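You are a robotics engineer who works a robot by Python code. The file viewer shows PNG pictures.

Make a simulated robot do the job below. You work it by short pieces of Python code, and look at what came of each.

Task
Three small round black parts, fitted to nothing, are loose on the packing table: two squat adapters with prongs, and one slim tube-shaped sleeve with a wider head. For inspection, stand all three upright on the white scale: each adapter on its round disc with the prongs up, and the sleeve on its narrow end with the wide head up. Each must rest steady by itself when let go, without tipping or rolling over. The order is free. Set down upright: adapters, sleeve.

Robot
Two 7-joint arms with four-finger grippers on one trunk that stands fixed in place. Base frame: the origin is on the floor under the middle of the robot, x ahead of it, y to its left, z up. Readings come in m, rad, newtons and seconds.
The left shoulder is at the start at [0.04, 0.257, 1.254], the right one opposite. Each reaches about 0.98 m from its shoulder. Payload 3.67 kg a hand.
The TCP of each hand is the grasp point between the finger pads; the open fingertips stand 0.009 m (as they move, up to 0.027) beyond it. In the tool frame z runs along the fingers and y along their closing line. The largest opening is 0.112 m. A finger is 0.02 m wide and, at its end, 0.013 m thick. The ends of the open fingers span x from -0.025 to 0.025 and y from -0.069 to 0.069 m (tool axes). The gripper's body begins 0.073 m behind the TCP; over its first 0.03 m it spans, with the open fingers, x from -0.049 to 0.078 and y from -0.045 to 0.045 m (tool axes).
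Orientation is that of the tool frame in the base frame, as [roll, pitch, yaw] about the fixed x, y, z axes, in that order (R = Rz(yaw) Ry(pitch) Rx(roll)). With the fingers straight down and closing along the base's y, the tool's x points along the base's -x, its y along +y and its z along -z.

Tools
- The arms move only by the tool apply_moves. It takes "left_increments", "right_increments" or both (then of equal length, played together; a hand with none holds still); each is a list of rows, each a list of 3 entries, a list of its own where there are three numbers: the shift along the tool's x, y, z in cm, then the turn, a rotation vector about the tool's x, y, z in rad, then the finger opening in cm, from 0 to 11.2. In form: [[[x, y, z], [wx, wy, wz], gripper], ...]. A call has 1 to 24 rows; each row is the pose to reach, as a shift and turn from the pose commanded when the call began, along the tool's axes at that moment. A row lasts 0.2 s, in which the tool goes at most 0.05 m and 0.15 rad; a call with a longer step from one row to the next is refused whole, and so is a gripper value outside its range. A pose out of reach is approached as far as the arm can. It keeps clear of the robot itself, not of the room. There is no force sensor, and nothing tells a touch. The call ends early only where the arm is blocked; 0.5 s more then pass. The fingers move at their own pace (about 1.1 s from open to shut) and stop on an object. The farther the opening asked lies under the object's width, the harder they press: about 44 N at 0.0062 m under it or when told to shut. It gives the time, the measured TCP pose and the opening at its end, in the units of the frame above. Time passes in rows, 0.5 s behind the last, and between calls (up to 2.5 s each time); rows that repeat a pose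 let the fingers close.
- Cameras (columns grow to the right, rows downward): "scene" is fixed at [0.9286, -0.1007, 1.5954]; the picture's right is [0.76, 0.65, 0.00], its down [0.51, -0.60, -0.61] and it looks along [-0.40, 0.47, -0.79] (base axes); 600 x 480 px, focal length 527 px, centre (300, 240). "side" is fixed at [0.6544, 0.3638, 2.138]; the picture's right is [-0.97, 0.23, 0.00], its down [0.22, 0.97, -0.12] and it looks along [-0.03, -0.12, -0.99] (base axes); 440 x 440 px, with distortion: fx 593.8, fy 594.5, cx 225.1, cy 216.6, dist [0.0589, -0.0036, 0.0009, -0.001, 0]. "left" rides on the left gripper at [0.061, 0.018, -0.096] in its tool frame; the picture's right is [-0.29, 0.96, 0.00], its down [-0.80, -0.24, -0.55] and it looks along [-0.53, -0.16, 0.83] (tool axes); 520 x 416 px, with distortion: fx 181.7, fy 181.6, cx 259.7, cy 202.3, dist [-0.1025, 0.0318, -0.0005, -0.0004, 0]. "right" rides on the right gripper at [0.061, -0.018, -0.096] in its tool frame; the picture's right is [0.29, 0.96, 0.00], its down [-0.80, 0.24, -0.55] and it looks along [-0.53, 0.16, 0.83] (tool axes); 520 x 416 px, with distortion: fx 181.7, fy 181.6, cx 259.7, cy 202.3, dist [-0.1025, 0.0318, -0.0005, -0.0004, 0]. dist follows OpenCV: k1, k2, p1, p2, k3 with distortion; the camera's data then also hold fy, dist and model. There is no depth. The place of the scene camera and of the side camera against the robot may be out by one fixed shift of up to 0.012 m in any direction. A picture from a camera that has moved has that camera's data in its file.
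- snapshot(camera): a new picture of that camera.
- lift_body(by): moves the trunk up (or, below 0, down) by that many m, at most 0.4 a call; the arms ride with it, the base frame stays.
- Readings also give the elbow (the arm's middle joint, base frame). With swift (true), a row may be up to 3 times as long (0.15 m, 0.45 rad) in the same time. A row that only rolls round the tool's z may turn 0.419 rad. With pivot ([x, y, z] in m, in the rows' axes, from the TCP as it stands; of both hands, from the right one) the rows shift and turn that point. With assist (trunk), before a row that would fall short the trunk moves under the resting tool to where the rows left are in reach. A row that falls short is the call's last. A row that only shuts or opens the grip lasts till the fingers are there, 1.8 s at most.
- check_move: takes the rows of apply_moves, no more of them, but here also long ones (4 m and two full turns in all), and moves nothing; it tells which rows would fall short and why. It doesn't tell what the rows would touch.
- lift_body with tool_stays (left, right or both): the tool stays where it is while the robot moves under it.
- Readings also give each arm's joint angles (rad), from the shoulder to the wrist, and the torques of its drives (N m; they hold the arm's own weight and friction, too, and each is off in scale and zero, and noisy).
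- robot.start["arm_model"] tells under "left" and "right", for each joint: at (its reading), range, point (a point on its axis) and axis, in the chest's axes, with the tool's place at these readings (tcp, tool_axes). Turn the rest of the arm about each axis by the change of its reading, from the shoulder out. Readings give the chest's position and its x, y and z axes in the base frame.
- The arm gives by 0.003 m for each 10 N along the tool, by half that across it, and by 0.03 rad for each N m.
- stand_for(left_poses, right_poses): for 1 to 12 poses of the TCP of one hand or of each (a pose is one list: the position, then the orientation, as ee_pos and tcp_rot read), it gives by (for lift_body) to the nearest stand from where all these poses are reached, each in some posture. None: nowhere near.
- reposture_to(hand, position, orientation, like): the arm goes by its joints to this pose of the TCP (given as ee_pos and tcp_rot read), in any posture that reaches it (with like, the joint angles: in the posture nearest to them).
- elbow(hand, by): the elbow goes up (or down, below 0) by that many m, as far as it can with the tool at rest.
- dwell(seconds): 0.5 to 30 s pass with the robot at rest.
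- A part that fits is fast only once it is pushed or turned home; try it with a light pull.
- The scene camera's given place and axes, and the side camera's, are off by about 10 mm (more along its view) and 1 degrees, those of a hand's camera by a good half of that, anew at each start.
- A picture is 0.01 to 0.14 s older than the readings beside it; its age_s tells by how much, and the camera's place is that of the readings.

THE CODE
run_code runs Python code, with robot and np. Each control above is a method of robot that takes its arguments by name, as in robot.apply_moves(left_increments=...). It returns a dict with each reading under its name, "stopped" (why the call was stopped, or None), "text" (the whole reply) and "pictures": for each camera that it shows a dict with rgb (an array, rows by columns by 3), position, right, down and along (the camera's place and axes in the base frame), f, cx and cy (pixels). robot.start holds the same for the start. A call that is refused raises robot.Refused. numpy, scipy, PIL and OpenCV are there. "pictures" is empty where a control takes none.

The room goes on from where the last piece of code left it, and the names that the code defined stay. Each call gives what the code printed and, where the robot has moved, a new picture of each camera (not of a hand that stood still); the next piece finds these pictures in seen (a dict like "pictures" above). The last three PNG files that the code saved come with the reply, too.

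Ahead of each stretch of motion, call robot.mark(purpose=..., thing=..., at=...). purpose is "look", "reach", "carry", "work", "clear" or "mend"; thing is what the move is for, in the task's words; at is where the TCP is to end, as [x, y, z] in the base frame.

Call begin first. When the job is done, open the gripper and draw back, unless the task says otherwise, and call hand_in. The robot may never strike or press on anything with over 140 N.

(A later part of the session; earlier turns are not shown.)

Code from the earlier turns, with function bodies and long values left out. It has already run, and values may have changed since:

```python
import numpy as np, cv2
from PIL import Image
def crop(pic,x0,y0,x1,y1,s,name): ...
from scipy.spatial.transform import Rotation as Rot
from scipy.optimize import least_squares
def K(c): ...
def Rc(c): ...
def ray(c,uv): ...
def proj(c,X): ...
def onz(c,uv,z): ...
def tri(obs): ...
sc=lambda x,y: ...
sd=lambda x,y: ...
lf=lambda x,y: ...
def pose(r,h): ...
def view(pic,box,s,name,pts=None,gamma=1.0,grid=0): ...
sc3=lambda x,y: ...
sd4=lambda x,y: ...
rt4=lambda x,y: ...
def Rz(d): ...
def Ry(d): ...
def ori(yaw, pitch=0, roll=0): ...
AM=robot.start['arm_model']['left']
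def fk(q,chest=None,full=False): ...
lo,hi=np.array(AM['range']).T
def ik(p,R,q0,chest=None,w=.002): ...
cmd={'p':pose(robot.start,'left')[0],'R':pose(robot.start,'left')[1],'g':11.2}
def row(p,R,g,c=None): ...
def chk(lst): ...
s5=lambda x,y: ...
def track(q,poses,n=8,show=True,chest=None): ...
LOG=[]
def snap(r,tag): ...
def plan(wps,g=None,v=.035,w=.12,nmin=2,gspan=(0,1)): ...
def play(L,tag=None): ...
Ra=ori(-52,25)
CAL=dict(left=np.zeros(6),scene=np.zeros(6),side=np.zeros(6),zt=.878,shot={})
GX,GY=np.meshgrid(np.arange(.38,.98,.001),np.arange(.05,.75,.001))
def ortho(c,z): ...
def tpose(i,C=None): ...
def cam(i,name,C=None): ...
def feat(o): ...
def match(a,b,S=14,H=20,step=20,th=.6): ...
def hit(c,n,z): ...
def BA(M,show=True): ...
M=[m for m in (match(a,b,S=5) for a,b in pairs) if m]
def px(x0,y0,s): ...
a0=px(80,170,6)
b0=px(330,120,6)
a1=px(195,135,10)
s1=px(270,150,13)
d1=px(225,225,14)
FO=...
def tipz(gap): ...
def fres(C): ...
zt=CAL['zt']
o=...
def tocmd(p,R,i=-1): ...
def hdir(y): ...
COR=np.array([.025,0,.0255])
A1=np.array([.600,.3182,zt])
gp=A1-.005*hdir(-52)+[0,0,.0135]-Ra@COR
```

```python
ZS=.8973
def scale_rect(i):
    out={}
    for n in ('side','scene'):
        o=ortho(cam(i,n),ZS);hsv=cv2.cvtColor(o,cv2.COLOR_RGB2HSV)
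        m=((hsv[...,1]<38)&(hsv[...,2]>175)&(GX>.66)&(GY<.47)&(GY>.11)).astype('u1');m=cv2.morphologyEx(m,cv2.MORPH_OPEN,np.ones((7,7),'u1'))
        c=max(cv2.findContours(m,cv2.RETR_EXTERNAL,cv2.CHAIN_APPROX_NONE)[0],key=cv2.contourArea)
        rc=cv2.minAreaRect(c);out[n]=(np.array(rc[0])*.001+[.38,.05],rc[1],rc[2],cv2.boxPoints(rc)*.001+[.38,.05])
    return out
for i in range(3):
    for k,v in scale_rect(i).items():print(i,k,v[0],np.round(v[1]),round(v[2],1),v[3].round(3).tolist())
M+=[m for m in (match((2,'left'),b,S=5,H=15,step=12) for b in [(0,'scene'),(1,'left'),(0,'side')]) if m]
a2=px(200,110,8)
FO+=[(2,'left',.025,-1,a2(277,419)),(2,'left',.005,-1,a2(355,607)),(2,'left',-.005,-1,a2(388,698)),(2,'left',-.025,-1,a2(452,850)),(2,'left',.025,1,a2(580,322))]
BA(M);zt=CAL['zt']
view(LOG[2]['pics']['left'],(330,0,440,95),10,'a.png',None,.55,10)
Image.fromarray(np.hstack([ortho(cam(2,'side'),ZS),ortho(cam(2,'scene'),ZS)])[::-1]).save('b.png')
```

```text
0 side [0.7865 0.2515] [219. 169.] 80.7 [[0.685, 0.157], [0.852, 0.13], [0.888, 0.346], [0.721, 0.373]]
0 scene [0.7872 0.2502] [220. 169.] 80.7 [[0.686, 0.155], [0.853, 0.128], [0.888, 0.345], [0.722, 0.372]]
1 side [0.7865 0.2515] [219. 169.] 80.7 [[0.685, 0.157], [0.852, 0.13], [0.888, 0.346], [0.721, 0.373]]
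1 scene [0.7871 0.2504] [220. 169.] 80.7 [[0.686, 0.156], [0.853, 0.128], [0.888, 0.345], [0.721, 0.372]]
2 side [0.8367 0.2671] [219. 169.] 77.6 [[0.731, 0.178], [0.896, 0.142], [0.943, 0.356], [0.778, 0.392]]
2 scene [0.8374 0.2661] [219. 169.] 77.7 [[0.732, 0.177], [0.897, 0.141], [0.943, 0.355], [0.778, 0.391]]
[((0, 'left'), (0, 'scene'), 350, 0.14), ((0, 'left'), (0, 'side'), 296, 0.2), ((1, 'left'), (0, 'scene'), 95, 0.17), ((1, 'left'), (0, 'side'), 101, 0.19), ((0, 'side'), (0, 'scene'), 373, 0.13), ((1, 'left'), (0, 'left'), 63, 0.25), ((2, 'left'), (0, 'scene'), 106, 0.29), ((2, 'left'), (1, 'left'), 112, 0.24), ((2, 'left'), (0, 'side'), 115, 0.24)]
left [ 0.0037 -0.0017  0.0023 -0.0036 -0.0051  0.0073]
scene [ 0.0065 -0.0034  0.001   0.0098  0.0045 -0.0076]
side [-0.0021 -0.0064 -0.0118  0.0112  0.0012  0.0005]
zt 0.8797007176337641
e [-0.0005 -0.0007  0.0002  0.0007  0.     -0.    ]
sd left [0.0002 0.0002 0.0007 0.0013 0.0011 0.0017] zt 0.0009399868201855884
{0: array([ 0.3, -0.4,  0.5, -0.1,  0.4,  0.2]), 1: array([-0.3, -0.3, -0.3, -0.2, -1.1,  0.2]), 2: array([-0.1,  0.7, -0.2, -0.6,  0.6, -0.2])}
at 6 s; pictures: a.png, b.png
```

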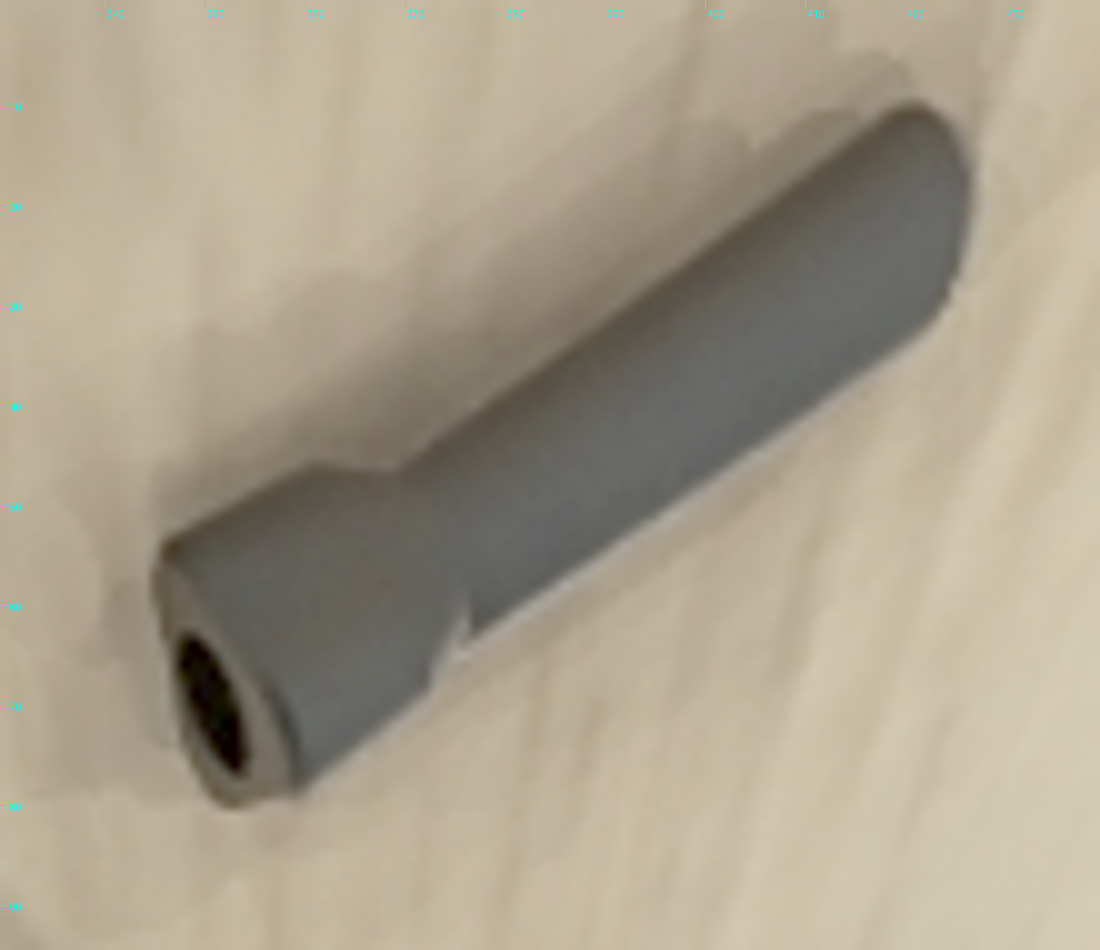

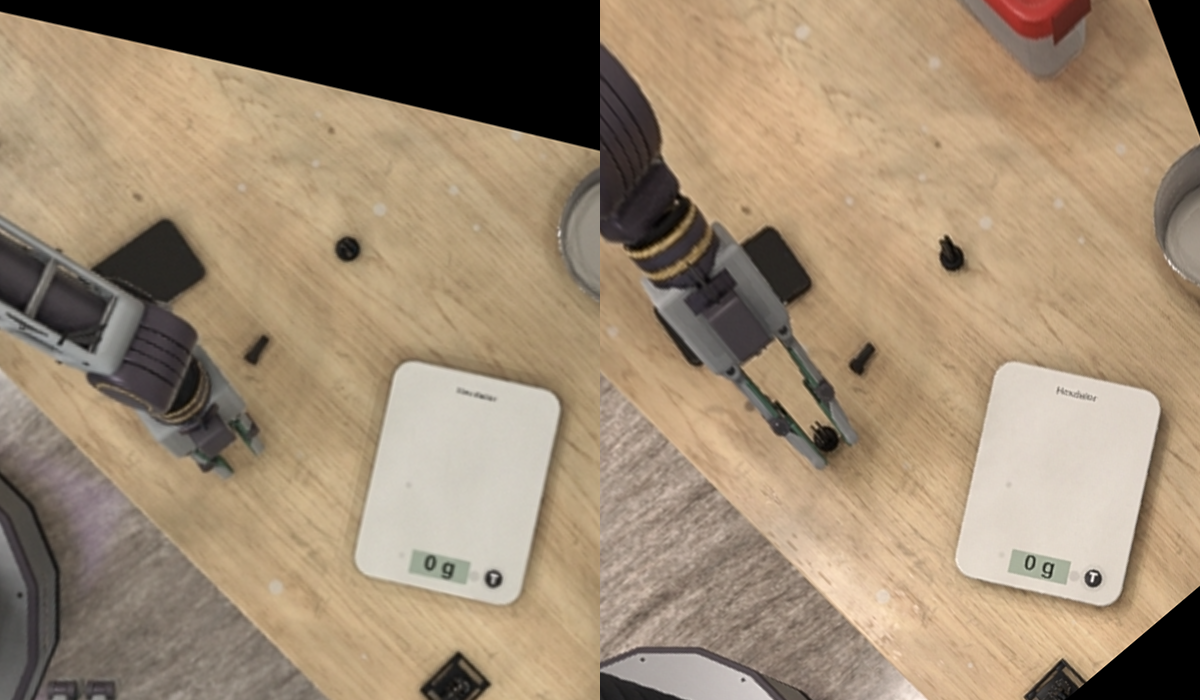

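```python
robot.mark(purpose='reach',thing='adapter',at=list(map(float,gp)))
r=play([(cmd['p'],cmd['R'],.45)],'gripA1')
view(LOG[-1]['pics']['left'],(200,110,340,240),8,'a.png',None,.6,10)
view(LOG[-1]['pics']['scene'],(270,195,350,275),12,'b.png',None,.6,10)
print(scale_rect(len(LOG)-1)['side'][:3])
```

```text
t 6.9 pos [0.6054 0.3107 0.9251] err mm [-1.7 -3.6  1. ] rot err [-0.0018 -0.0021 -0.0048] gap 0.0093 
 q [-1.012, 2.189, 0.532, 1.744, 2.107, -0.583, -0.569] elbow [0.236, 0.5303, 1.3466] chest [0.0057, 0.0017, 1.2542] 
 tq [22.03, 6.5, 10.83, -2.84, 0.12, 0.77, -0.11]
(array([0.8369, 0.2665]), (219.09976196289062, 169.20574951171875), 77.47119140625)
at 7 s; pictures: scene, left, side, a.png, b.png
```

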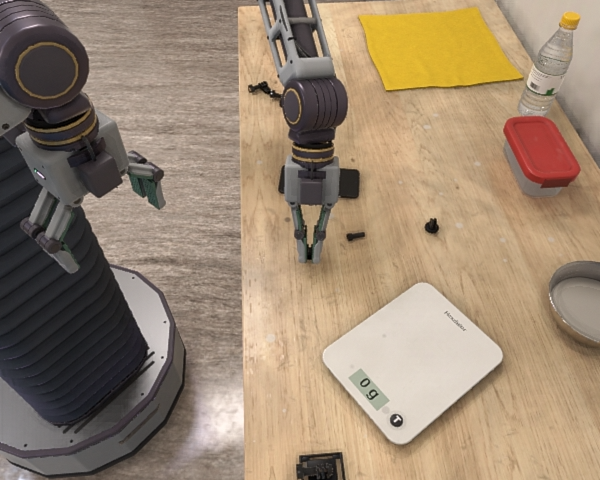

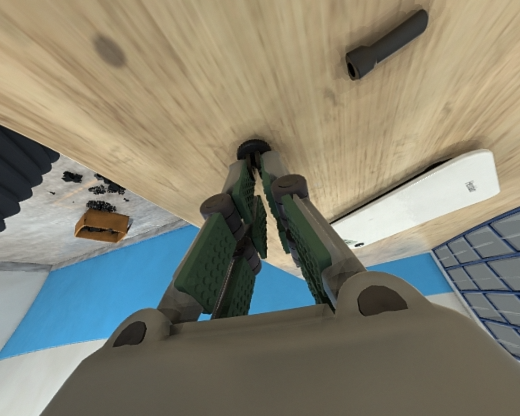

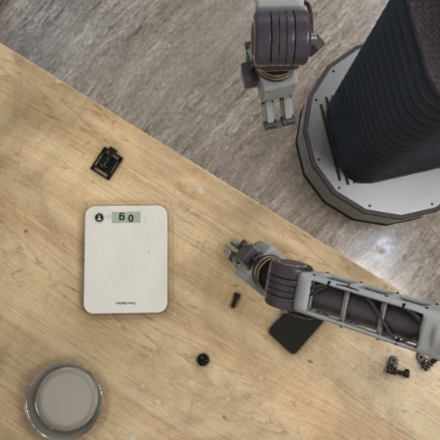

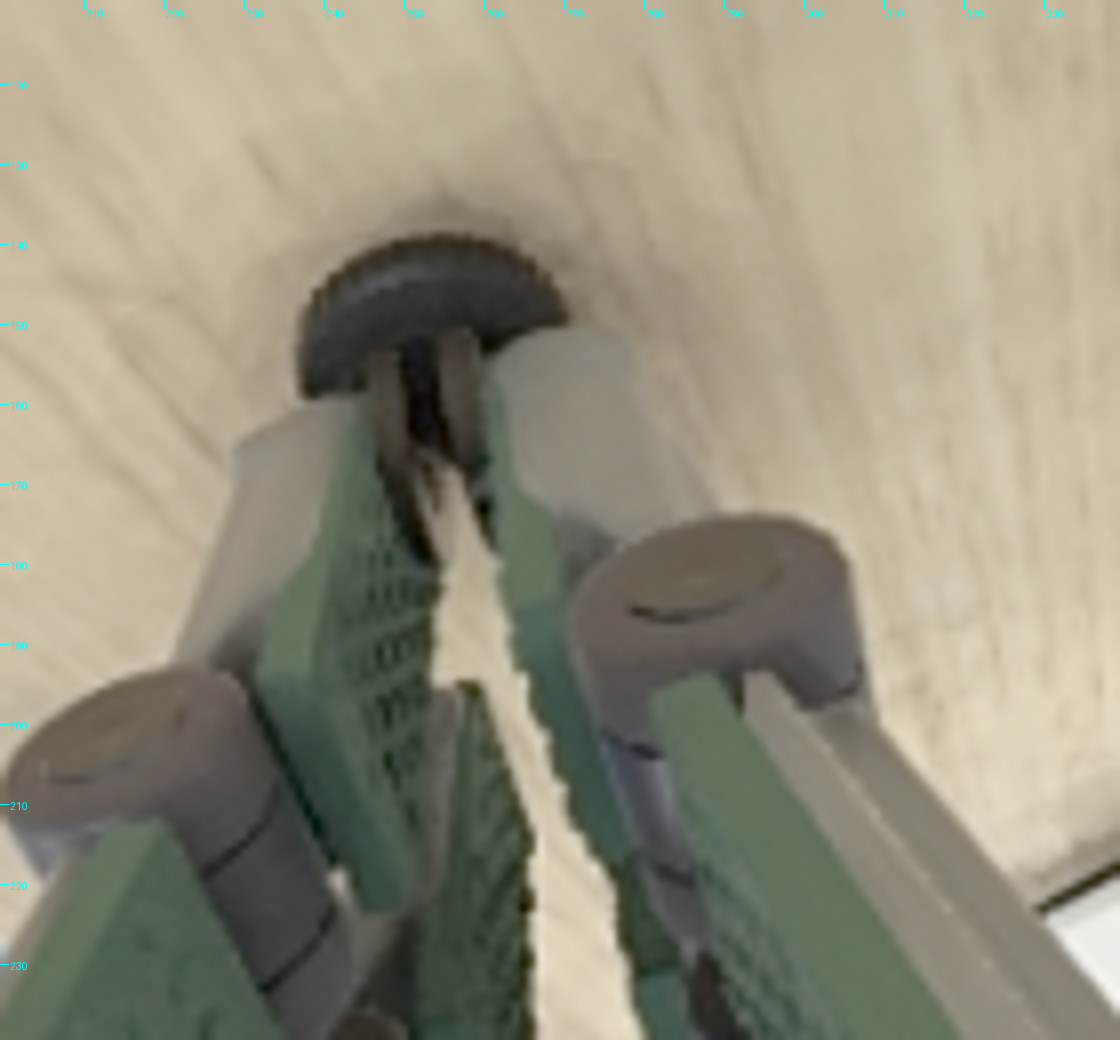

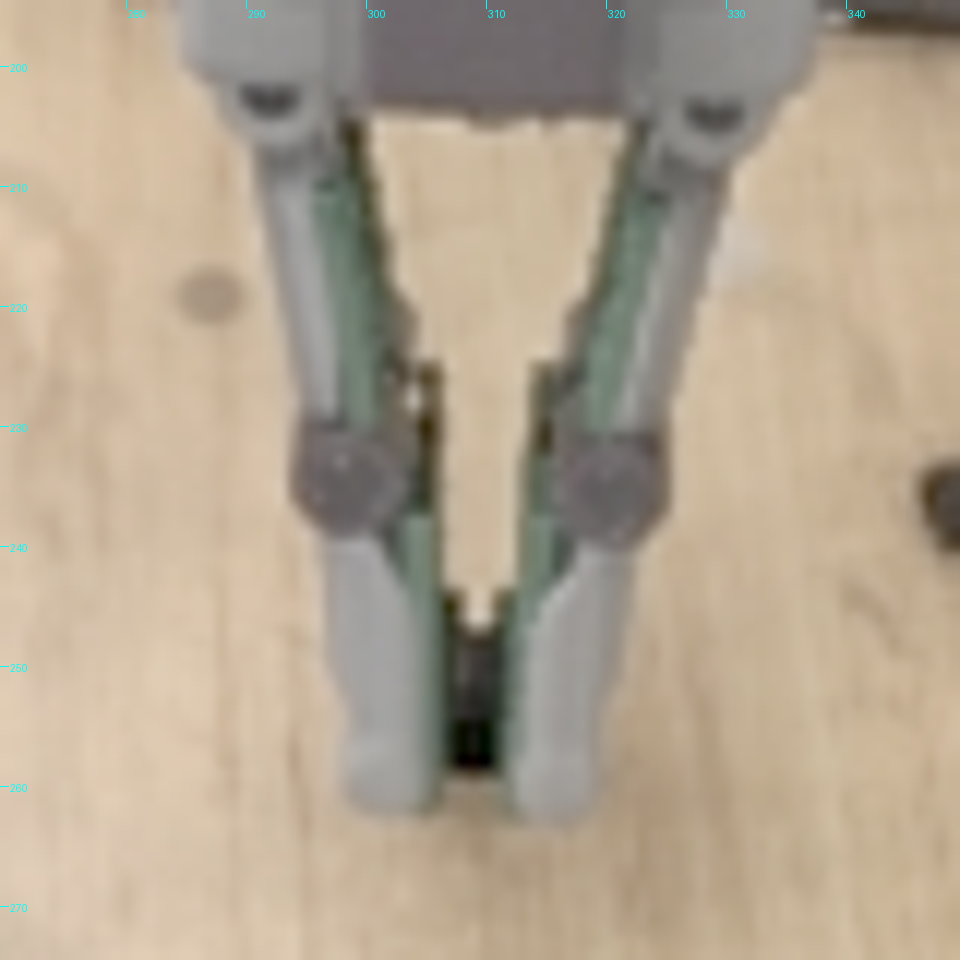

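```python
ig=len(LOG)-1
pg,Rg=tpose(ig);Bt=Rg.T@(np.array([.600,.3178,zt])-pg);Ut=Rg.T@np.array([0,0,1.]);print(Bt,Ut)
SC=np.array([.837,.2662,ZS]);su=hdir(-12.5);sv=hdir(77.5)
T1=SC-.038*su-.042*sv
Rp=Rz(27)@Rg;pp=T1-Rp@Bt
pc,Rcmd=tocmd(pp+[0,0,.012],Rp)
mid1=cmd['p']+[.012,-.005,.04];mid2=pc+[-.03,.012,.022]
L=plan([(mid1,cmd['R']),(mid2,Rz(-4)@Rcmd),(pc,Rcmd)],v=.035)
print(T1,pp,len(L),np.array([x[0] for x in L]))
print(robot.check_move(left_increments=[row(*x) for x in L])['text'])
```

```text
[ 0.0269 -0.0006  0.038 ] [-0.4244  0.0007 -0.9055]
[0.7908 0.2334 0.8973] [0.7985 0.2304 0.9432] 10 [[0.6096 0.3133 0.9363]
 [0.6166 0.3104 0.959 ]
 [0.6331 0.3033 0.9801]
 [0.6579 0.2926 0.9924]
 [0.6879 0.2797 0.9966]
 [0.7199 0.2661 0.9938]
 [0.7509 0.253  0.9849]
 [0.7777 0.242  0.9709]
 [0.7929 0.2359 0.9596]
 [0.8001 0.2331 0.9537]]
left hand would fall short: row 8, 9, 10 (row 8: joint 1, 2 at its end (1 is at the shoulder); short by 0.029 m and 0.07 rad; another posture of the arm reaches the last pose; with assist the robot looks for a place from which the rows are in reach)
at 7 s; pictures: scene, side
```

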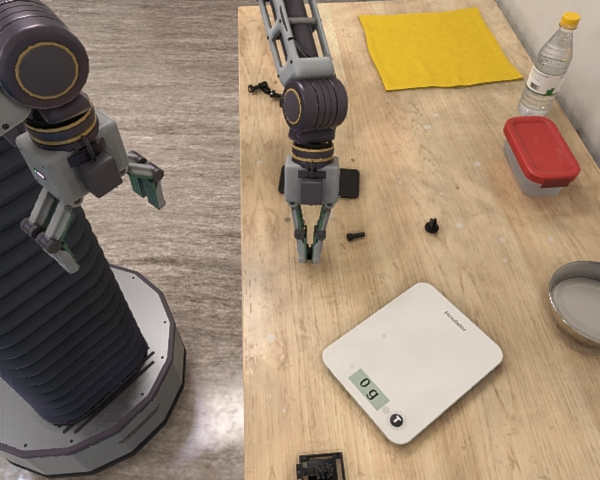

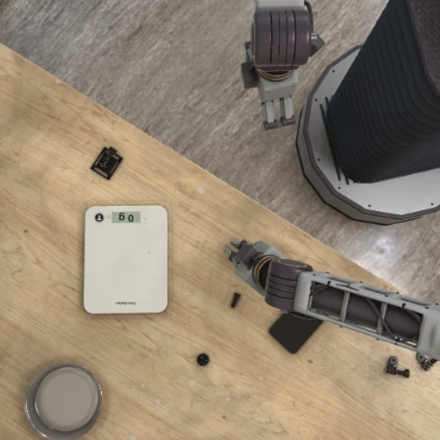

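```python
qn=np.array(LOG[-1]['r']['left_joint angles'])
cs=cam(0,'scene')
print('bottle',onz(cs,(533,112),zt),'redbox',onz(cs,(505,165),zt),onz(cs,(528,198),zt),'bowl',onz(cs,(556,310),zt),'mount',onz(cs,(305,112),zt),onz(cs,(260,90),zt))
def ik_e(p,R,q0,ez,chest=None):
    def f(q):
        a,b,ps=fk(q,chest,True);return np.r_[a-p,.2*Rot.from_matrix(b@R.T).as_rotvec(),.1*(ps[3][2]-ez)]
    s=least_squares(f,q0,bounds=(lo+.02,hi-.02));return s.x,np.linalg.norm(s.fun[:6])
for lift in ([.60,.33,1.02],[.56,.36,1.03]):
  qs,_=ik(np.array(lift),cmd['R'],qn);print('start',qs)
  for tgt in ([.78,.24,1.03],[.66,.30,1.03]):
    for ez in (1.25,1.2,1.15,1.1):
        qt,e=ik_e(np.array(tgt),Rcmd,np.array([1.,.5,-.6,1.2,.9,-1.5,0]),ez)
        path=np.array([fk(qs+(qt-qs)*t)[0] for t in np.linspace(0,1,21)]);tl=max(np.degrees(np.arccos((fk(qs+(qt-qs)*t)[1]@Ut)[2])) for t in np.linspace(0,1,21))
        print(tgt,ez,qt.round(2),round(e,4),'mid',path[10],'zmin',path[:,2].min().round(3),'zmax',path[:,2].max().round(3),'ymax',path[:,1].max().round(3),'tilt',round(tl))
```

```text
bottle [0.7227 0.9292 0.8797] redbox [0.7528 0.7378 0.8797] [0.8262 0.6841 0.8797] bowl [0.966  0.4867 0.8797] mount [0.3478 0.6093 0.8797] [0.2205 0.6037 0.8797]
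start [-0.8142  2.1135  0.5336  1.7761  2.1275 -0.7802 -0.5611]
code18:14: RuntimeWarning: invalid value encountered in arccos
  path=np.array([fk(qs+(qt-qs)*t)[0] for t in np.linspace(0,1,21)]);tl=max(np.degrees(np.arccos((fk(qs+(qt-qs)*t)[1]@Ut)[2])) for t in np.linspace(0,1,21))
Traceback (most recent call last):
  File "code18", line 15, in <module>
    print(tgt,ez,qt.round(2),round(e,4),'mid',path[10],'zmin',path[:,2].min().round(3),'zmax',path[:,2].max().round(3),'ymax',path[:,1].max().round(3),'tilt',round(tl))
                                                                                                                                                              ~~~~~^^^^
ValueError: cannot convert float NaN to integer
at 7 s; pictures: none, as the robot has not moved
```

```python
def ang(v): return np.degrees(np.arccos(np.clip(v[2]/np.linalg.norm(v),-1,1)))
for lift in ([.60,.33,1.02],[.56,.36,1.03]):
  qs,_=ik(np.array(lift),cmd['R'],qn);print('start',qs)
  for tgt in ([.78,.24,1.03],[.66,.30,1.03]):
    for ez in (1.25,1.2,1.15,1.1):
        qt,e=ik_e(np.array(tgt),Rcmd,np.array([1.,.5,-.6,1.2,.9,-1.5,0]),ez)
        F=[fk(qs+(qt-qs)*t) for t in np.linspace(0,1,21)];path=np.array([f[0] for f in F]);tl=max(ang(f[1]@Ut) for f in F)
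        print(tgt,ez,qt.round(2),round(e,4),'mid',path[10],'zmin',path[:,2].min().round(3),'zmax',path[:,2].max().round(3),'ymax',path[:,1].max().round(3),'tilt',round(tl))
```

```text
start [-0.8142  2.1135  0.5336  1.7761  2.1275 -0.7802 -0.5611]
[0.78, 0.24, 1.03] 1.25 [ 1.56  0.67 -1.61  1.2   1.54 -1.09  0.1 ] 0.0 mid [0.5873 0.5571 0.9347] zmin 0.907 zmax 1.045 ymax 0.592 tilt 22
[0.78, 0.24, 1.03] 1.2 [ 1.36  0.65 -1.27  1.2   1.31 -1.23  0.08] 0.0 mid [0.5849 0.5811 0.9518] zmin 0.917 zmax 1.05 ymax 0.602 tilt 17
[0.78, 0.24, 1.03] 1.15 [ 1.16  0.57 -0.92  1.2   1.08 -1.38  0.02] 0.0 mid [0.583  0.6001 0.9633] zmin 0.921 zmax 1.054 ymax 0.613 tilt 13
[0.78, 0.24, 1.03] 1.1 [ 1.    0.41 -0.55  1.2   0.78 -1.53 -0.09] 0.0 mid [0.5805 0.6221 0.9712] zmin 0.92 zmax 1.062 ymax 0.629 tilt 9
[0.66, 0.3, 1.03] 1.25 [ 1.55  1.07 -1.6   1.71  1.46 -1.1   0.23] 0.0 mid [0.554  0.5213 0.9964] zmin 0.976 zmax 1.047 ymax 0.538 tilt 13
[0.66, 0.3, 1.03] 1.2 [ 1.24  1.05 -1.22  1.71  1.33 -1.23  0.2 ] 0.0 mid [0.5536 0.527  1.0048] zmin 0.981 zmax 1.047 ymax 0.535 tilt 9
[0.66, 0.3, 1.03] 1.15 [ 0.99  0.97 -0.88  1.71  1.2  -1.37  0.16] 0.0 mid [0.5532 0.5283 1.0071] zmin 0.982 zmax 1.046 ymax 0.532 tilt 7
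[0.66, 0.3, 1.03] 1.1 [ 0.8   0.84 -0.6   1.71  1.06 -1.51  0.09] 0.0 mid [0.5511 0.5311 1.0051] zmin 0.978 zmax 1.045 ymax 0.534 tilt 5
start [-0.6625  1.9426  0.4521  1.8812  2.0181 -0.8698 -0.5481]
[0.78, 0.24, 1.03] 1.25 [ 1.56  0.67 -1.61  1.2   1.54 -1.09  0.1 ] 0.0 mid [0.5997 0.4896 0.9322] zmin 0.917 zmax 1.035 ymax 0.531 tilt 22
[0.78, 0.24, 1.03] 1.2 [ 1.36  0.65 -1.27  1.2   1.31 -1.23  0.08] 0.0 mid [0.5973 0.5198 0.9469] zmin 0.926 zmax 1.038 ymax 0.546 tilt 17
[0.78, 0.24, 1.03] 1.15 [ 1.16  0.57 -0.92  1.2   1.08 -1.38  0.02] 0.0 mid [0.5955 0.5443 0.9577] zmin 0.932 zmax 1.042 ymax 0.561 tilt 13
[0.78, 0.24, 1.03] 1.1 [ 1.    0.41 -0.55  1.2   0.78 -1.53 -0.09] 0.0 mid [0.5942 0.5706 0.966 ] zmin 0.932 zmax 1.048 ymax 0.581 tilt 9
[0.66, 0.3, 1.03] 1.25 [ 1.55  1.07 -1.6   1.71  1.46 -1.1   0.23] 0.0 mid [0.5583 0.466  0.9908] zmin 0.981 zmax 1.036 ymax 0.487 tilt 13
[0.66, 0.3, 1.03] 1.2 [ 1.24  1.05 -1.22  1.71  1.33 -1.23  0.2 ] 0.0 mid [0.5559 0.4789 0.9981] zmin 0.986 zmax 1.037 ymax 0.49 tilt 9
[0.66, 0.3, 1.03] 1.15 [ 0.99  0.97 -0.88  1.71  1.2  -1.37  0.16] 0.0 mid [0.5541 0.4859 1.0007] zmin 0.986 zmax 1.038 ymax 0.493 tilt 7
[0.66, 0.3, 1.03] 1.1 [ 0.8   0.84 -0.6   1.71  1.06 -1.51  0.09] 0.0 mid [0.5519 0.4924 0.9998] zmin 0.984 zmax 1.038 ymax 0.497 tilt 5
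at 7 s; pictures: none, as the robot has not moved
```

```python
robot.mark(purpose='carry',thing='adapter',at=list(map(float,pp)))
r=play(plan([(cmd['p']+[-.004,.006,.05],cmd['R']),(np.array([.58,.345,1.04]),Rz(8)@cmd['R'])],v=.04),'liftA1')
def repost(p,R,like):
    r=robot.reposture_to(hand='left',position=list(map(float,p)),orientation=list(map(float,Rot.from_matrix(R).as_euler('xyz'))),like=list(map(float,like)))
    cmd.update(p=np.array(p,float),R=R);print(r['text']);return r
tg=np.array([.68,.29,1.04]);qt,e=ik_e(tg,Rp,np.array([1.,.5,-.6,1.2,.9,-1.5,0]),1.15);print(qt)
if abs(r['left_finger_gap']-.0093)<.001:
    try:
        r=repost(tg,Rp,qt);snap(r,'rep')
    except robot.Refused as ex: print('refused',ex)
```

```text
t 8.6 pos [0.577  0.343  1.0417] err mm [-3.  -2.   1.7] rot err [-0.0001  0.002  -0.0003] gap 0.0093 
 q [-0.597, 2.046, 0.387, 1.909, 2.018, -0.787, -0.339] elbow [0.1614, 0.5646, 1.38] chest [0.0053, 0.0017, 1.2537] 
 tq [17.4, 11.48, 11.98, -3.7, 0.34, 0.83, -0.16]
[ 1.0317  0.9021 -0.887   1.6387  1.1924 -1.3903  0.1382]
refused it found no way there; nothing moved
at 9 s; pictures: scene, left, side
```

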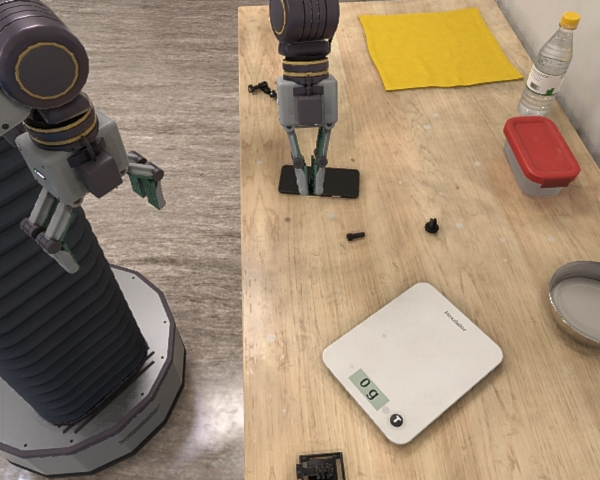

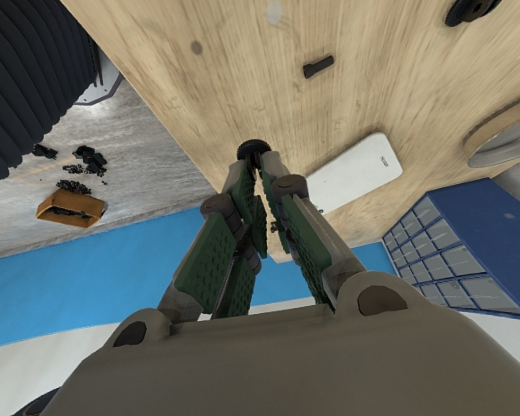

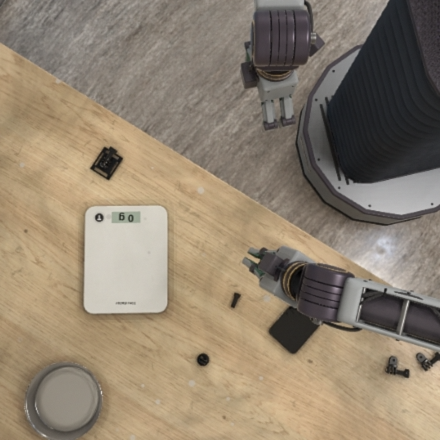

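```python
qs=np.array(LOG[-1]['r']['left_joint angles']);ch=LOG[-1]['r']['chest position']
def jl(qs,qt):
    F=[fk(qs+(qt-qs)*t,ch) for t in np.linspace(0,1,21)];P_=np.array([f[0] for f in F]);a,b=P_[0],P_[-1];d=b-a
    t=np.clip((P_-a)@d/(d@d+1e-9),0,1);dev=np.linalg.norm(P_-a-t[:,None]*d,axis=1).max()
    return round(dev,3),round(min(a[2],b[2])-P_[:,2].min(),3),round(np.linalg.norm(np.diff(P_,axis=0),axis=1).sum(),3),round(max(ang(f[1]@Ut) for f in F))
for tgt in ([.68,.29,1.04],[.64,.32,1.04],[.62,.36,1.04],[.58,.36,1.04],[.66,.36,1.05],[.70,.36,1.05]):
  for yw in (27,):
    for ez in (1.2,1.15,1.1):
        qt,e=ik_e(np.array(tgt),Rz(yw)@Rg,np.array([1.,.5,-.6,1.2,.9,-1.5,0]),ez,ch);print(tgt,yw,ez,qt.round(2),jl(qs,qt))
```

```text
[0.68, 0.29, 1.04] 27 1.2 [ 1.27  0.99 -1.21  1.64  1.34 -1.25  0.18] (np.float64(0.164), np.float64(0.046), np.float64(0.445), 11)
[0.68, 0.29, 1.04] 27 1.15 [ 1.03  0.91 -0.88  1.64  1.19 -1.39  0.13] (np.float64(0.165), np.float64(0.044), np.float64(0.445), 8)
[0.68, 0.29, 1.04] 27 1.1 [ 0.85  0.78 -0.6   1.64  1.04 -1.53  0.06] (np.float64(0.168), np.float64(0.046), np.float64(0.452), 5)
[0.64, 0.32, 1.04] 27 1.2 [ 1.18  1.13 -1.13  1.78  1.35 -1.25  0.17] (np.float64(0.151), np.float64(0.03), np.float64(0.368), 7)
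[0.64, 0.32, 1.04] 27 1.15 [ 0.91  1.03 -0.78  1.78  1.23 -1.39  0.13] (np.float64(0.148), np.float64(0.029), np.float64(0.36), 5)
[0.64, 0.32, 1.04] 27 1.1 [ 0.73  0.9  -0.51  1.78  1.09 -1.53  0.07] (np.float64(0.149), np.float64(0.031), np.float64(0.363), 3)
[0.62, 0.36, 1.04] 27 1.2 [ 1.08  1.22 -1.03  1.81  1.39 -1.25  0.1 ] (np.float64(0.147), np.float64(0.018), np.float64(0.318), 5)
[0.62, 0.36, 1.04] 27 1.15 [ 0.78  1.11 -0.64  1.81  1.27 -1.38  0.07] (np.float64(0.14), np.float64(0.017), np.float64(0.305), 3)
[0.62, 0.36, 1.04] 27 1.1 [ 0.61  0.96 -0.39  1.81  1.13 -1.53  0.01] (np.float64(0.141), np.float64(0.019), np.float64(0.306), 2)
[0.58, 0.36, 1.04] 27 1.2 [ 0.9   1.31 -0.86  1.95  1.38 -1.25  0.14] (np.float64(0.114), np.float64(0.011), np.float64(0.258), 3)
[0.58, 0.36, 1.04] 27 1.15 [ 0.6   1.19 -0.49  1.95  1.28 -1.38  0.1 ] (np.float64(0.105), np.float64(0.011), np.float64(0.24), 2)
[0.58, 0.36, 1.04] 27 1.1 [ 0.46  1.03 -0.27  1.95  1.16 -1.52  0.05] (np.float64(0.105), np.float64(0.013), np.float64(0.241), 2)
[0.66, 0.36, 1.05] 27 1.2 [ 1.18  1.12 -1.09  1.67  1.39 -1.27  0.05] (np.float64(0.168), np.float64(0.028), np.float64(0.376), 7)
[0.66, 0.36, 1.05] 27 1.15 [ 0.91  1.02 -0.72  1.67  1.25 -1.41  0.02] (np.float64(0.166), np.float64(0.025), np.float64(0.37), 4)
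[0.66, 0.36, 1.05] 27 1.1 [ 0.74  0.87 -0.44  1.67  1.09 -1.56 -0.05] (np.float64(0.169), np.float64(0.025), np.float64(0.376), 3)
[0.7, 0.36, 1.05] 27 1.2 [ 1.24  1.02 -1.13  1.51  1.39 -1.27 -0.  ] (np.float64(0.19), np.float64(0.04), np.float64(0.443), 9)
[0.7, 0.36, 1.05] 27 1.15 [ 1.    0.92 -0.78  1.51  1.22 -1.42 -0.04] (np.float64(0.192), np.float64(0.035), np.float64(0.444), 6)
[0.7, 0.36, 1.05] 27 1.1 [ 0.84  0.77 -0.47  1.51  1.03 -1.57 -0.12] (np.float64(0.198), np.float64(0.034), np.float64(0.456), 5)
at 9 s; pictures: none, as the robot has not moved
```

```python
for tg,ez in ((np.array([.635,.32,1.04]),1.14),(np.array([.60,.34,1.04]),1.14)):
    qt,e=ik_e(tg,Rp,np.array([1.,.5,-.6,1.2,.9,-1.5,0]),ez,ch);print(qt,jl(qs,qt))
    try:
        r=repost(tg,Rp,qt);snap(r,'rep');break
    except robot.Refused as ex: print('refused',ex)
```

```text
[ 0.8519  1.0197 -0.7109  1.7932  1.2061 -1.4148  0.1272] (np.float64(0.145), np.float64(0.028), np.float64(0.352), 4)
t: 14.4
left_ee_pos: [0.6342, 0.32, 1.04]
left_tcp_rot: [-3.138, 0.438, 2.706]
left_finger_gap: 0.0093
left_joint angles: [-0.752, 2.185, 0.565, 1.817, 1.873, -0.775, 0.166]
left_joint torques: [21.0, 9.14, 11.39, -4.5, -0.11, 0.73, -0.13]
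left_elbow: [0.2099, 0.533, 1.374]
right_ee_pos: [0.5055, 0.0557, 1.1271]
right_tcp_rot: [-3.14, -0.002, -3.141]
right_finger_gap: 0.1119
right_joint angles: [1.6, 0.262, -1.33, 1.616, -1.532, 1.817, -1.78]
right_joint torques: [24.29, -0.77, 9.71, 1.06, -0.05, 0.48, 0.13]
right_elbow: [0.3887, -0.3169, 1.2519]
trunk travel left (down, up): [-0.375, 0.139]
chest position: [0.0064, 0.0027, 1.2333]
chest axes: [[1.0, 0.0, -0.0049], [0.0, 1.0, -0.0016], [0.0049, 0.0016, 1.0]]
at 14 s; pictures: scene, left, side
```

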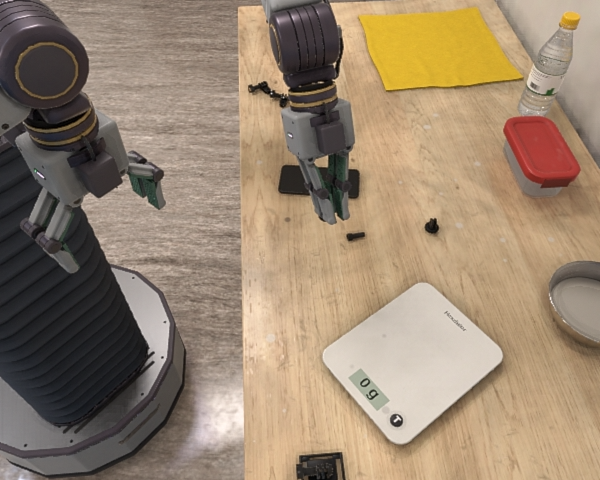

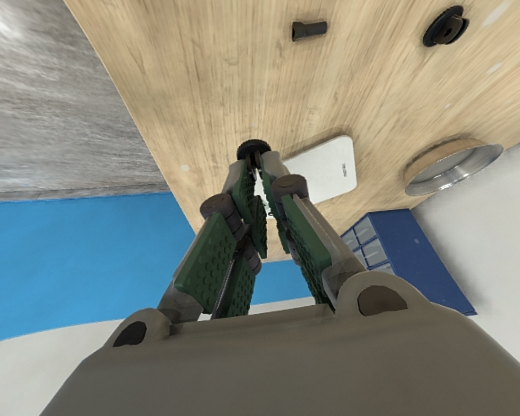

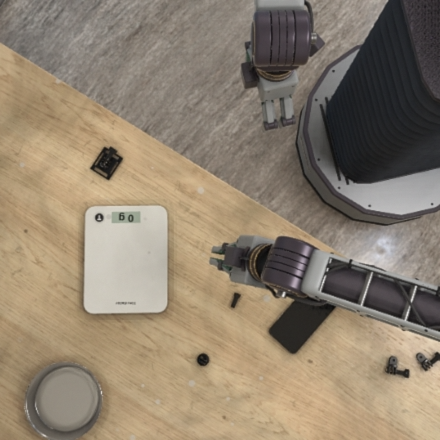

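```python
qs=np.array(LOG[-1]['r']['left_joint angles']);ch=np.array(LOG[-1]['r']['chest position'])
AX=np.array(AM['axis']);AX=AX/np.linalg.norm(AX,axis=1)[:,None];PT=np.array(AM['point']);AT=np.array(AM['at']);TA=np.array(AM['tool_axes']).T;U,_,V=np.linalg.svd(TA);TA=U@V
def fkj(q,ch):
    R=np.eye(3);t=np.array(ch,float);ax=[];pt=[]
    Ms=Rot.from_rotvec(AX*(q-AT)[:,None]).as_matrix()
    for i in range(7):
        ax.append(R@AX[i]);pt.append(R@PT[i]+t);t=t+R@(PT[i]-Ms[i]@PT[i]);R=R@Ms[i]
    p=R@np.array(AM['tcp'])+t;ax=np.array(ax);pt=np.array(pt)
    return p,R@TA,np.vstack([np.cross(ax,p-pt).T,ax.T]),pt
def sim(q,poses,ch,step=.012):
    q=q.copy();p0,Ra_,_,_=fkj(q,ch);qs_=[];em=0
    for p,R in poses:
        rv=Rot.from_matrix(R@Ra_.T).as_rotvec();n=int(max(np.linalg.norm(p-p0)/step,np.linalg.norm(rv)/.05))+1
        for t in np.linspace(0,1,n+1)[1:]:
            pt_=p0+(p-p0)*t;Rt=Rot.from_rotvec(rv*t).as_matrix()@Ra_
            for _ in range(2):
                a,b,J,_p=fkj(q,ch);e=np.r_[pt_-a,Rot.from_matrix(Rt@b.T).as_rotvec()]
                q=np.clip(q+J.T@np.linalg.solve(J@J.T+1e-4*np.eye(6),e),lo,hi)
            em=max(em,np.linalg.norm(e[:3]))
        qs_.append(q.copy());p0,Ra_=np.array(p),R
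    return qs_,em
res=[]
for x in (.46,.50,.54,.58,.62):
  for y in (.36,.42,.48,.54,.60):
    for z in (.99,1.04,1.1):
      via=np.array([x,y,z]);v2=np.array([.72,.40,1.0])
      for mode,ps in (('d',[(via,Rp),(pp+[0,0,.03],Rp)]),('v',[(via,Rp),(np.array([.70,y,1.0]),Rp),(pp+[0,0,.03],Rp)])):
        qq,em=sim(qs,ps,ch,.02);Lp=np.linalg.norm(np.diff([cmd['p']]+[p for p,_ in ps],axis=0),axis=1).sum()
        if qq[-1][1]<1.5: res.append((round(Lp,3),x,y,z,mode,round(em,4),qq[0].round(2),qq[-1].round(2)))
for r_ in sorted(res,key=lambda a:a[0])[:12]:print(r_)
print(len(res))
```

```text
(np.float64(0.548), 0.46, 0.36, 1.04, 'd', np.float64(0.0272), array([-0.26,  1.22,  0.39,  2.32,  1.33, -1.45,  0.16]), array([ 1.1 ,  0.49, -0.85,  1.1 ,  1.  , -1.34, -0.04]))
(np.float64(0.549), 0.46, 0.36, 0.99, 'd', np.float64(0.0063), array([-0.32,  1.16,  0.33,  2.31,  1.22, -1.38,  0.12]), array([ 1.04,  0.43, -0.7 ,  1.1 ,  0.87, -1.4 , -0.09]))
(np.float64(0.588), 0.46, 0.36, 1.04, 'v', np.float64(0.0178), array([-0.26,  1.22,  0.39,  2.32,  1.33, -1.45,  0.16]), array([ 1.04,  0.43, -0.71,  1.1 ,  0.88, -1.39, -0.08]))
(np.float64(0.592), 0.46, 0.36, 0.99, 'v', np.float64(0.0063), array([-0.32,  1.16,  0.33,  2.31,  1.22, -1.38,  0.12]), array([ 1.04,  0.43, -0.7 ,  1.1 ,  0.87, -1.4 , -0.09]))
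(np.float64(0.595), 0.46, 0.42, 1.04, 'd', np.float64(0.0198), array([-0.35,  1.12,  0.56,  2.23,  1.34, -1.52, -0.03]), array([ 1.05,  0.43, -0.72,  1.1 ,  0.89, -1.39, -0.08]))
(np.float64(0.596), 0.46, 0.42, 0.99, 'd', np.float64(0.0246), array([-0.47,  1.11,  0.53,  2.22,  1.28, -1.39, -0.05]), array([ 1.04,  0.43, -0.7 ,  1.1 ,  0.88, -1.39, -0.09]))
(np.float64(0.66), 0.46, 0.42, 1.04, 'v', np.float64(0.0357), array([-0.35,  1.12,  0.56,  2.23,  1.34, -1.52, -0.03]), array([ 1.11,  0.49, -0.88,  1.1 ,  1.01, -1.33, -0.04]))
(np.float64(0.663), 0.46, 0.42, 0.99, 'v', np.float64(0.0413), array([-0.47,  1.11,  0.53,  2.22,  1.28, -1.39, -0.05]), array([ 1.01,  0.39, -0.63,  1.1 ,  0.81, -1.42, -0.11]))
(np.float64(0.663), 0.46, 0.48, 0.99, 'd', np.float64(0.0115), array([-0.5 ,  1.06,  0.63,  2.11,  1.32, -1.43, -0.22]), array([ 1.04,  0.42, -0.69,  1.1 ,  0.87, -1.4 , -0.09]))
(np.float64(0.745), 0.46, 0.54, 0.99, 'd', np.float64(0.0588), array([-0.51,  1.05,  0.7 ,  1.98,  1.36, -1.45, -0.37]), array([ 1.04,  0.43, -0.71,  1.1 ,  0.88, -1.39, -0.09]))
(np.float64(0.752), 0.46, 0.48, 0.99, 'v', np.float64(0.024), array([-0.5 ,  1.06,  0.63,  2.11,  1.32, -1.43, -0.22]), array([ 0.99,  0.36, -0.55,  1.1 ,  0.75, -1.45, -0.14]))
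11
at 14 s; pictures: none, as the robot has not moved
```

```python
pc=pp+[0,0,.014]
cands=[]
for x,y,z in [(.46,.36,1.0),(.48,.36,1.0),(.48,.32,1.01),(.46,.32,1.01),(.50,.30,1.01),(.44,.36,1.01),(.42,.36,1.01)]:
    L=plan([(np.array([x+.03,y+.005,z+.015]),Rp),(np.array([x,y,z]),Rp),(np.array([x+.04,y-.01,z-.005]),Rp),(pc+[-.06,.02,.03],Rp),(pc,Rp)],v=.036)
    qq,em=sim(qs,[(a,b) for a,b,_ in L],ch)
    dq=np.abs(np.diff(np.vstack([qs]+qq),axis=0)).max()
    print((x,y,z),len(L),round(em,4),round(dq,2),qq[-1].round(2),robot.check_move(left_increments=[row(*a) for a in L[:24]])['text'])
```

```text
(0.46, 0.36, 1.0) 19 0.1196 0.56 [-1.15  2.57  0.77  1.14  2.16 -0.7  -0.04] left hand would fall short: row 17, 18, 19 (row 17: joint 1, 2 at its end (1 is at the shoulder); short by 0.017 m and 0.0 rad; another posture of the arm reaches the last pose; with assist the robot looks for a place from which the rows are in reach)
(0.48, 0.36, 1.0) 17 0.1206 0.45 [-1.15  2.57  0.78  1.14  2.16 -0.7  -0.03] left hand would fall short: row 15, 16, 17 (row 15: joint 1, 2 at its end (1 is at the shoulder); short by 0.013 m and 0.0 rad; another posture of the arm reaches the last pose; with assist the robot looks for a place from which the rows are in reach)
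(0.48, 0.32, 1.01) 17 0.1207 0.23 [-1.15  2.57  0.78  1.14  2.16 -0.7  -0.03] left hand would fall short: row 15, 16, 17 (row 15: joint 1, 2 at its end (1 is at the shoulder); short by 0.015 m and 0.0 rad; another posture of the arm reaches the last pose; with assist the robot looks for a place from which the rows are in reach)
(0.46, 0.32, 1.01) 19 0.1201 0.41 [-1.15  2.57  0.78  1.14  2.16 -0.7  -0.03] left hand would fall short: row 17, 18, 19 (row 17: joint 1, 2 at its end (1 is at the shoulder); short by 0.018 m and 0.0 rad; another posture of the arm reaches the last pose; with assist the robot looks for a place from which the rows are in reach)
(0.5, 0.3, 1.01) 16 0.1204 0.14 [-1.15  2.57  0.78  1.14  2.16 -0.7  -0.03] left hand would fall short: row 14, 15, 16 (row 14: joint 1, 2 at its end (1 is at the shoulder); short by 0.015 m and 0.0 rad; another posture of the arm reaches the last pose; with assist the robot looks for a place from which the rows are in reach)
(0.44, 0.36, 1.01) 21 0.1196 0.41 [-1.15  2.57  0.77  1.14  2.16 -0.7  -0.04] left hand would fall short: row 19, 20, 21 (row 19: joint 1, 2 at its end (1 is at the shoulder); short by 0.019 m and 0.0 rad; another posture of the arm reaches the last pose; with assist the robot looks for a place from which the rows are in reach)
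(0.42, 0.36, 1.01) 21 0.0118 0.51 [ 1.03  0.43 -0.72  1.09  0.88 -1.36 -0.09] left hand would fall short: row 19, 20, 21 (row 19: joint 1, 2 at its end (1 is at the shoulder); short by 0.016 m and 0.0 rad; another posture of the arm reaches the last pose; with assist the robot looks for a place from which the rows are in reach)
at 14 s; pictures: scene, side
```

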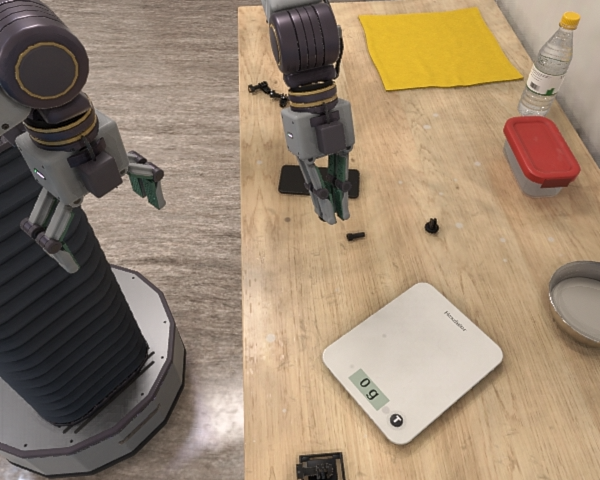

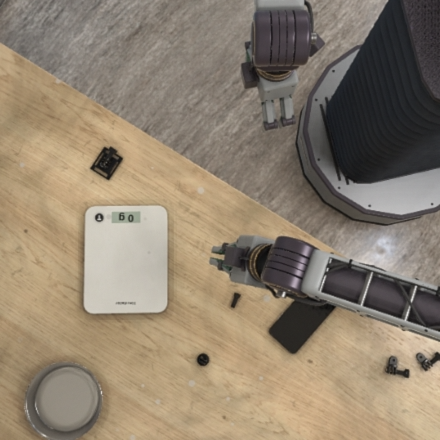

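```python
def swivel(q,dz,ch):
    q=q.copy();p0,Rr0,_,pt=fkj(q,ch);z0=pt[3][2]
    for k in range(400):
        a,b,J,pt=fkj(q,ch);n=np.linalg.svd(J)[2][-1];g=(fkj(q+n*1e-3,ch)[3][3][2]-pt[3][2])/1e-3
        if abs(pt[3][2]-z0-dz)<.002 or abs(g)<.005:break
        q=q+n*np.sign(g*(z0+dz-pt[3][2]))*.01+np.linalg.pinv(J)@np.r_[p0-a,Rot.from_matrix(Rr0@b.T).as_rotvec()]
    return q
for via in [(.50,.36,1.0),(.49,.38,1.0),(.48,.36,1.0),(.47,.38,1.0),(.46,.38,1.0),(.50,.42,1.02),(.48,.42,1.02)]:
    qq,em=sim(qs,[(np.array(via),Rp)],ch,.005);q1=qq[-1];print(via,q1.round(2),fkj(q1,ch)[3][3].round(3),round(em,4))
    for dz in (-.06,-.12):
        q2=swivel(q1,dz,ch);qq,em=sim(q2,[(pp+[0,0,.03],Rp)],ch,.005);print('     ',dz,q2.round(2),fkj(q2,ch)[3][3].round(3),'->',qq[-1].round(2),fkj(qq[-1],ch)[3][3].round(3),round(em,4))
```

```text
(0.5, 0.36, 1.0) [-0.28  1.58  0.18  2.2   1.43 -1.06  0.21] [0.074 0.608 1.234] 0.0007
      -0.06 [-0.31  1.58  0.21  2.2   1.43 -1.06  0.21] [0.074 0.608 1.234] -> [-1.15  2.57  0.77  1.14  2.17 -0.72 -0.04] [0.331 0.429 1.34 ] 0.1008
      -0.12 [-0.31  1.58  0.21  2.2   1.43 -1.06  0.21] [0.074 0.608 1.234] -> [-1.15  2.57  0.77  1.14  2.17 -0.72 -0.04] [0.331 0.429 1.34 ] 0.1008
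(0.49, 0.38, 1.0) [-0.34  1.36  0.32  2.2   1.35 -1.23  0.12] [0.05  0.602 1.166] 0.0006
      -0.06 [-0.17  1.18  0.23  2.2   1.25 -1.39  0.07] [0.052 0.585 1.106] -> [ 1.03  0.41 -0.66  1.1   0.85 -1.41 -0.1 ] [0.337 0.379 1.087] 0.0003
      -0.12 [-0.07  0.99  0.22  2.2   1.14 -1.56  0.01] [0.06  0.555 1.047] -> [ 1.    0.37 -0.58  1.1   0.77 -1.44 -0.13] [0.337 0.368 1.077] 0.0001
(0.48, 0.36, 1.0) [-0.32  1.36  0.29  2.25  1.32 -1.24  0.18] [0.051 0.602 1.164] 0.0008
      -0.06 [-0.17  1.18  0.21  2.25  1.23 -1.4   0.13] [0.052 0.585 1.106] -> [ 1.03  0.41 -0.66  1.1   0.85 -1.41 -0.1 ] [0.337 0.379 1.087] 0.0003
      -0.12 [-0.08  0.99  0.2   2.25  1.13 -1.56  0.06] [0.059 0.554 1.046] -> [ 1.    0.37 -0.58  1.1   0.78 -1.44 -0.13] [0.337 0.368 1.078] 0.0001
(0.47, 0.38, 1.0) [-0.4   1.25  0.42  2.26  1.3  -1.32  0.09] [0.03  0.594 1.133] 0.0006
      -0.06 [-0.23  1.07  0.32  2.26  1.2  -1.48  0.04] [0.036 0.57  1.073] -> [ 1.02  0.4  -0.64  1.1   0.82 -1.42 -0.11] [0.337 0.375 1.084] 0.0002
      -0.12 [-0.11  0.87  0.3   2.26  1.09 -1.66 -0.04] [0.048 0.532 1.015] -> [ 0.98  0.35 -0.53  1.1   0.73 -1.46 -0.15] [0.336 0.361 1.072] 0.0001
(0.46, 0.38, 1.0) [-0.43  1.2   0.46  2.28  1.28 -1.36  0.08] [0.021 0.589 1.12 ] 0.0006
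      -0.06 [-0.26  1.03  0.37  2.28  1.19 -1.52  0.03] [0.028 0.563 1.061] -> [ 1.01  0.39 -0.62  1.1   0.81 -1.42 -0.11] [0.337 0.374 1.082] 0.0002
      -0.12 [-0.13  0.82  0.34  2.28  1.06 -1.7  -0.06] [0.042 0.52  1.001] -> [ 0.97  0.33 -0.5   1.1   0.71 -1.47 -0.16] [0.336 0.357 1.069] 0.0001
(0.5, 0.42, 1.02) [-0.35  1.33  0.42  2.12  1.41 -1.3   0.  ] [0.045 0.601 1.159] 0.0004
      -0.06 [-0.15  1.15  0.31  2.12  1.3  -1.46 -0.03] [0.053 0.582 1.099] -> [ 1.02  0.41 -0.66  1.1   0.84 -1.41 -0.1 ] [0.337 0.378 1.087] 0.0002
      -0.12 [-0.03  0.96  0.29  2.12  1.17 -1.64 -0.09] [0.068 0.55  1.041] -> [ 0.99  0.36 -0.56  1.1   0.76 -1.45 -0.14] [0.337 0.365 1.075] 0.0001
(0.48, 0.42, 1.02) [-0.39  1.23  0.5   2.18  1.36 -1.38 -0.01] [0.028 0.593 1.129] 0.0004
      -0.06 [-0.2   1.06  0.4   2.18  1.25 -1.54 -0.06] [0.039 0.569 1.071] -> [ 1.02  0.4  -0.64  1.1   0.82 -1.42 -0.11] [0.337 0.375 1.084] 0.0002
      -0.12 [-0.05  0.85  0.37  2.18  1.12 -1.73 -0.13] [0.06  0.528 1.011] -> [ 0.97  0.34 -0.51  1.1   0.71 -1.47 -0.16] [0.336 0.358 1.07 ] 0.0001
at 14 s; pictures: none, as the robot has not moved
```

```python
via=np.array([.48,.39,1.005])
robot.mark(purpose='mend',thing='adapter',at=list(map(float,via)))
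r=play(plan([(via,Rp)],v=.035))
if r['left_joint angles'][1]<1.5:
    r=robot.elbow(hand='left',by=-.06);print(r['text'])
snap(r,'back');
```

```text
t 16.6 pos [0.4794 0.3904 1.0053] err mm [-0.6  0.4  0.3] rot err [-0.0014  0.0021  0.0026] gap 0.0093 
 q [-0.367, 1.257, 0.415, 2.229, 1.319, -1.333, 0.077] elbow [0.0323, 0.5964, 1.1355] chest [0.0038, 0.0022, 1.2359] 
 tq [10.65, 15.1, 11.14, 2.85, 0.07, 0.87, -0.16]
t: 17.7
left_ee_pos: [0.4789, 0.3905, 1.0054]
left_tcp_rot: [-3.139, 0.436, 2.704]
left_finger_gap: 0.0093
left_joint angles: [-0.187, 1.073, 0.326, 2.229, 1.22, -1.506, 0.023]
left_joint torques: [10.95, 15.39, 10.22, 4.68, -0.07, 0.73, -0.13]
left_elbow: [0.0382, 0.5699, 1.0728]
right_ee_pos: [0.5052, 0.0565, 1.1272]
right_tcp_rot: [-3.14, -0.002, -3.141]
right_finger_gap: 0.1119
right_joint angles: [1.6, 0.262, -1.332, 1.614, -1.532, 1.817, -1.782]
right_joint torques: [25.27, -0.71, 9.92, 0.82, -0.01, 0.52, 0.17]
right_elbow: [0.386, -0.3167, 1.2501]
trunk travel left (down, up): [-0.356, 0.158]
chest position: [0.0051, 0.0019, 1.2336]
chest axes: [[1.0, 0.0, -0.004], [0.0, 1.0, -0.0019], [0.004, 0.0019, 1.0]]
at 18 s; pictures: scene, left, side
```

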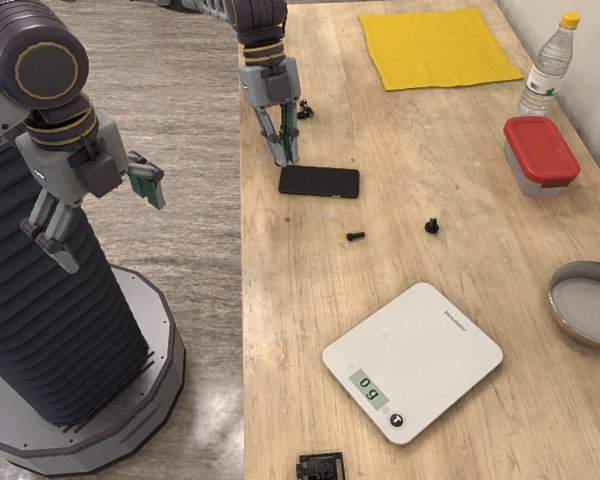

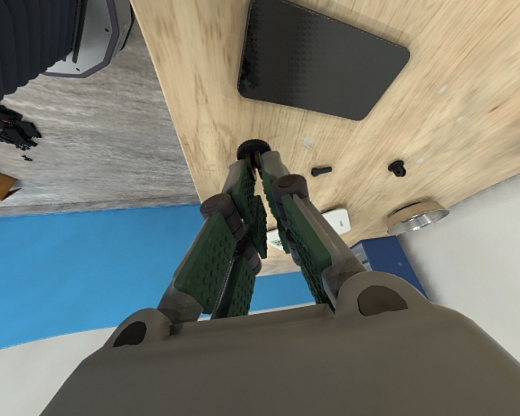

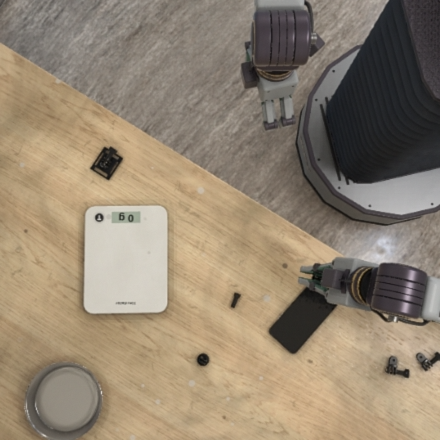

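```python
pc=pp+[0,0,.010]
L=plan([(pc+[-.06,.03,.032],Rp),(pc,Rp)],v=.038)
t=robot.check_move(left_increments=[row(*a) for a in L])['text'];print(len(L),t)
if t.startswith('every'):
    robot.mark(purpose='carry',thing='adapter',at=list(map(float,pp)))
    r=play(L,'overS1');i=len(LOG)-1
    p,R=tpose(i);print('base',p+R@Bt,'up',R@Ut,'T1',T1);print(scale_rect(i)['side'][:3])
    view(LOG[-1]['pics']['left'],(200,110,340,240),8,'a.png',None,.6,10)
```

```text
12 every row is in reach
t 21.0 pos [0.7993 0.231  0.9533] err mm [0.8 0.6 0.1] rot err [-0.0014  0.0021  0.0026] gap 0.0093 
 q [0.984, 0.396, -0.621, 1.114, 0.799, -1.405, -0.108] elbow [0.332, 0.3757, 1.0736] chest [0.0081, 0.0013, 1.2348] 
 tq [28.93, 2.9, 8.18, 8.34, 0.22, 0.83, -0.2]
base [0.791  0.2331 0.9072] up [0.0016 0.0013 1.    ] T1 [0.7908 0.2334 0.8973]
(array([0.837 , 0.2663]), (218.77447509765625, 168.5809783935547), 77.7047348022461)
at 21 s; pictures: scene, left, side, a.png
```

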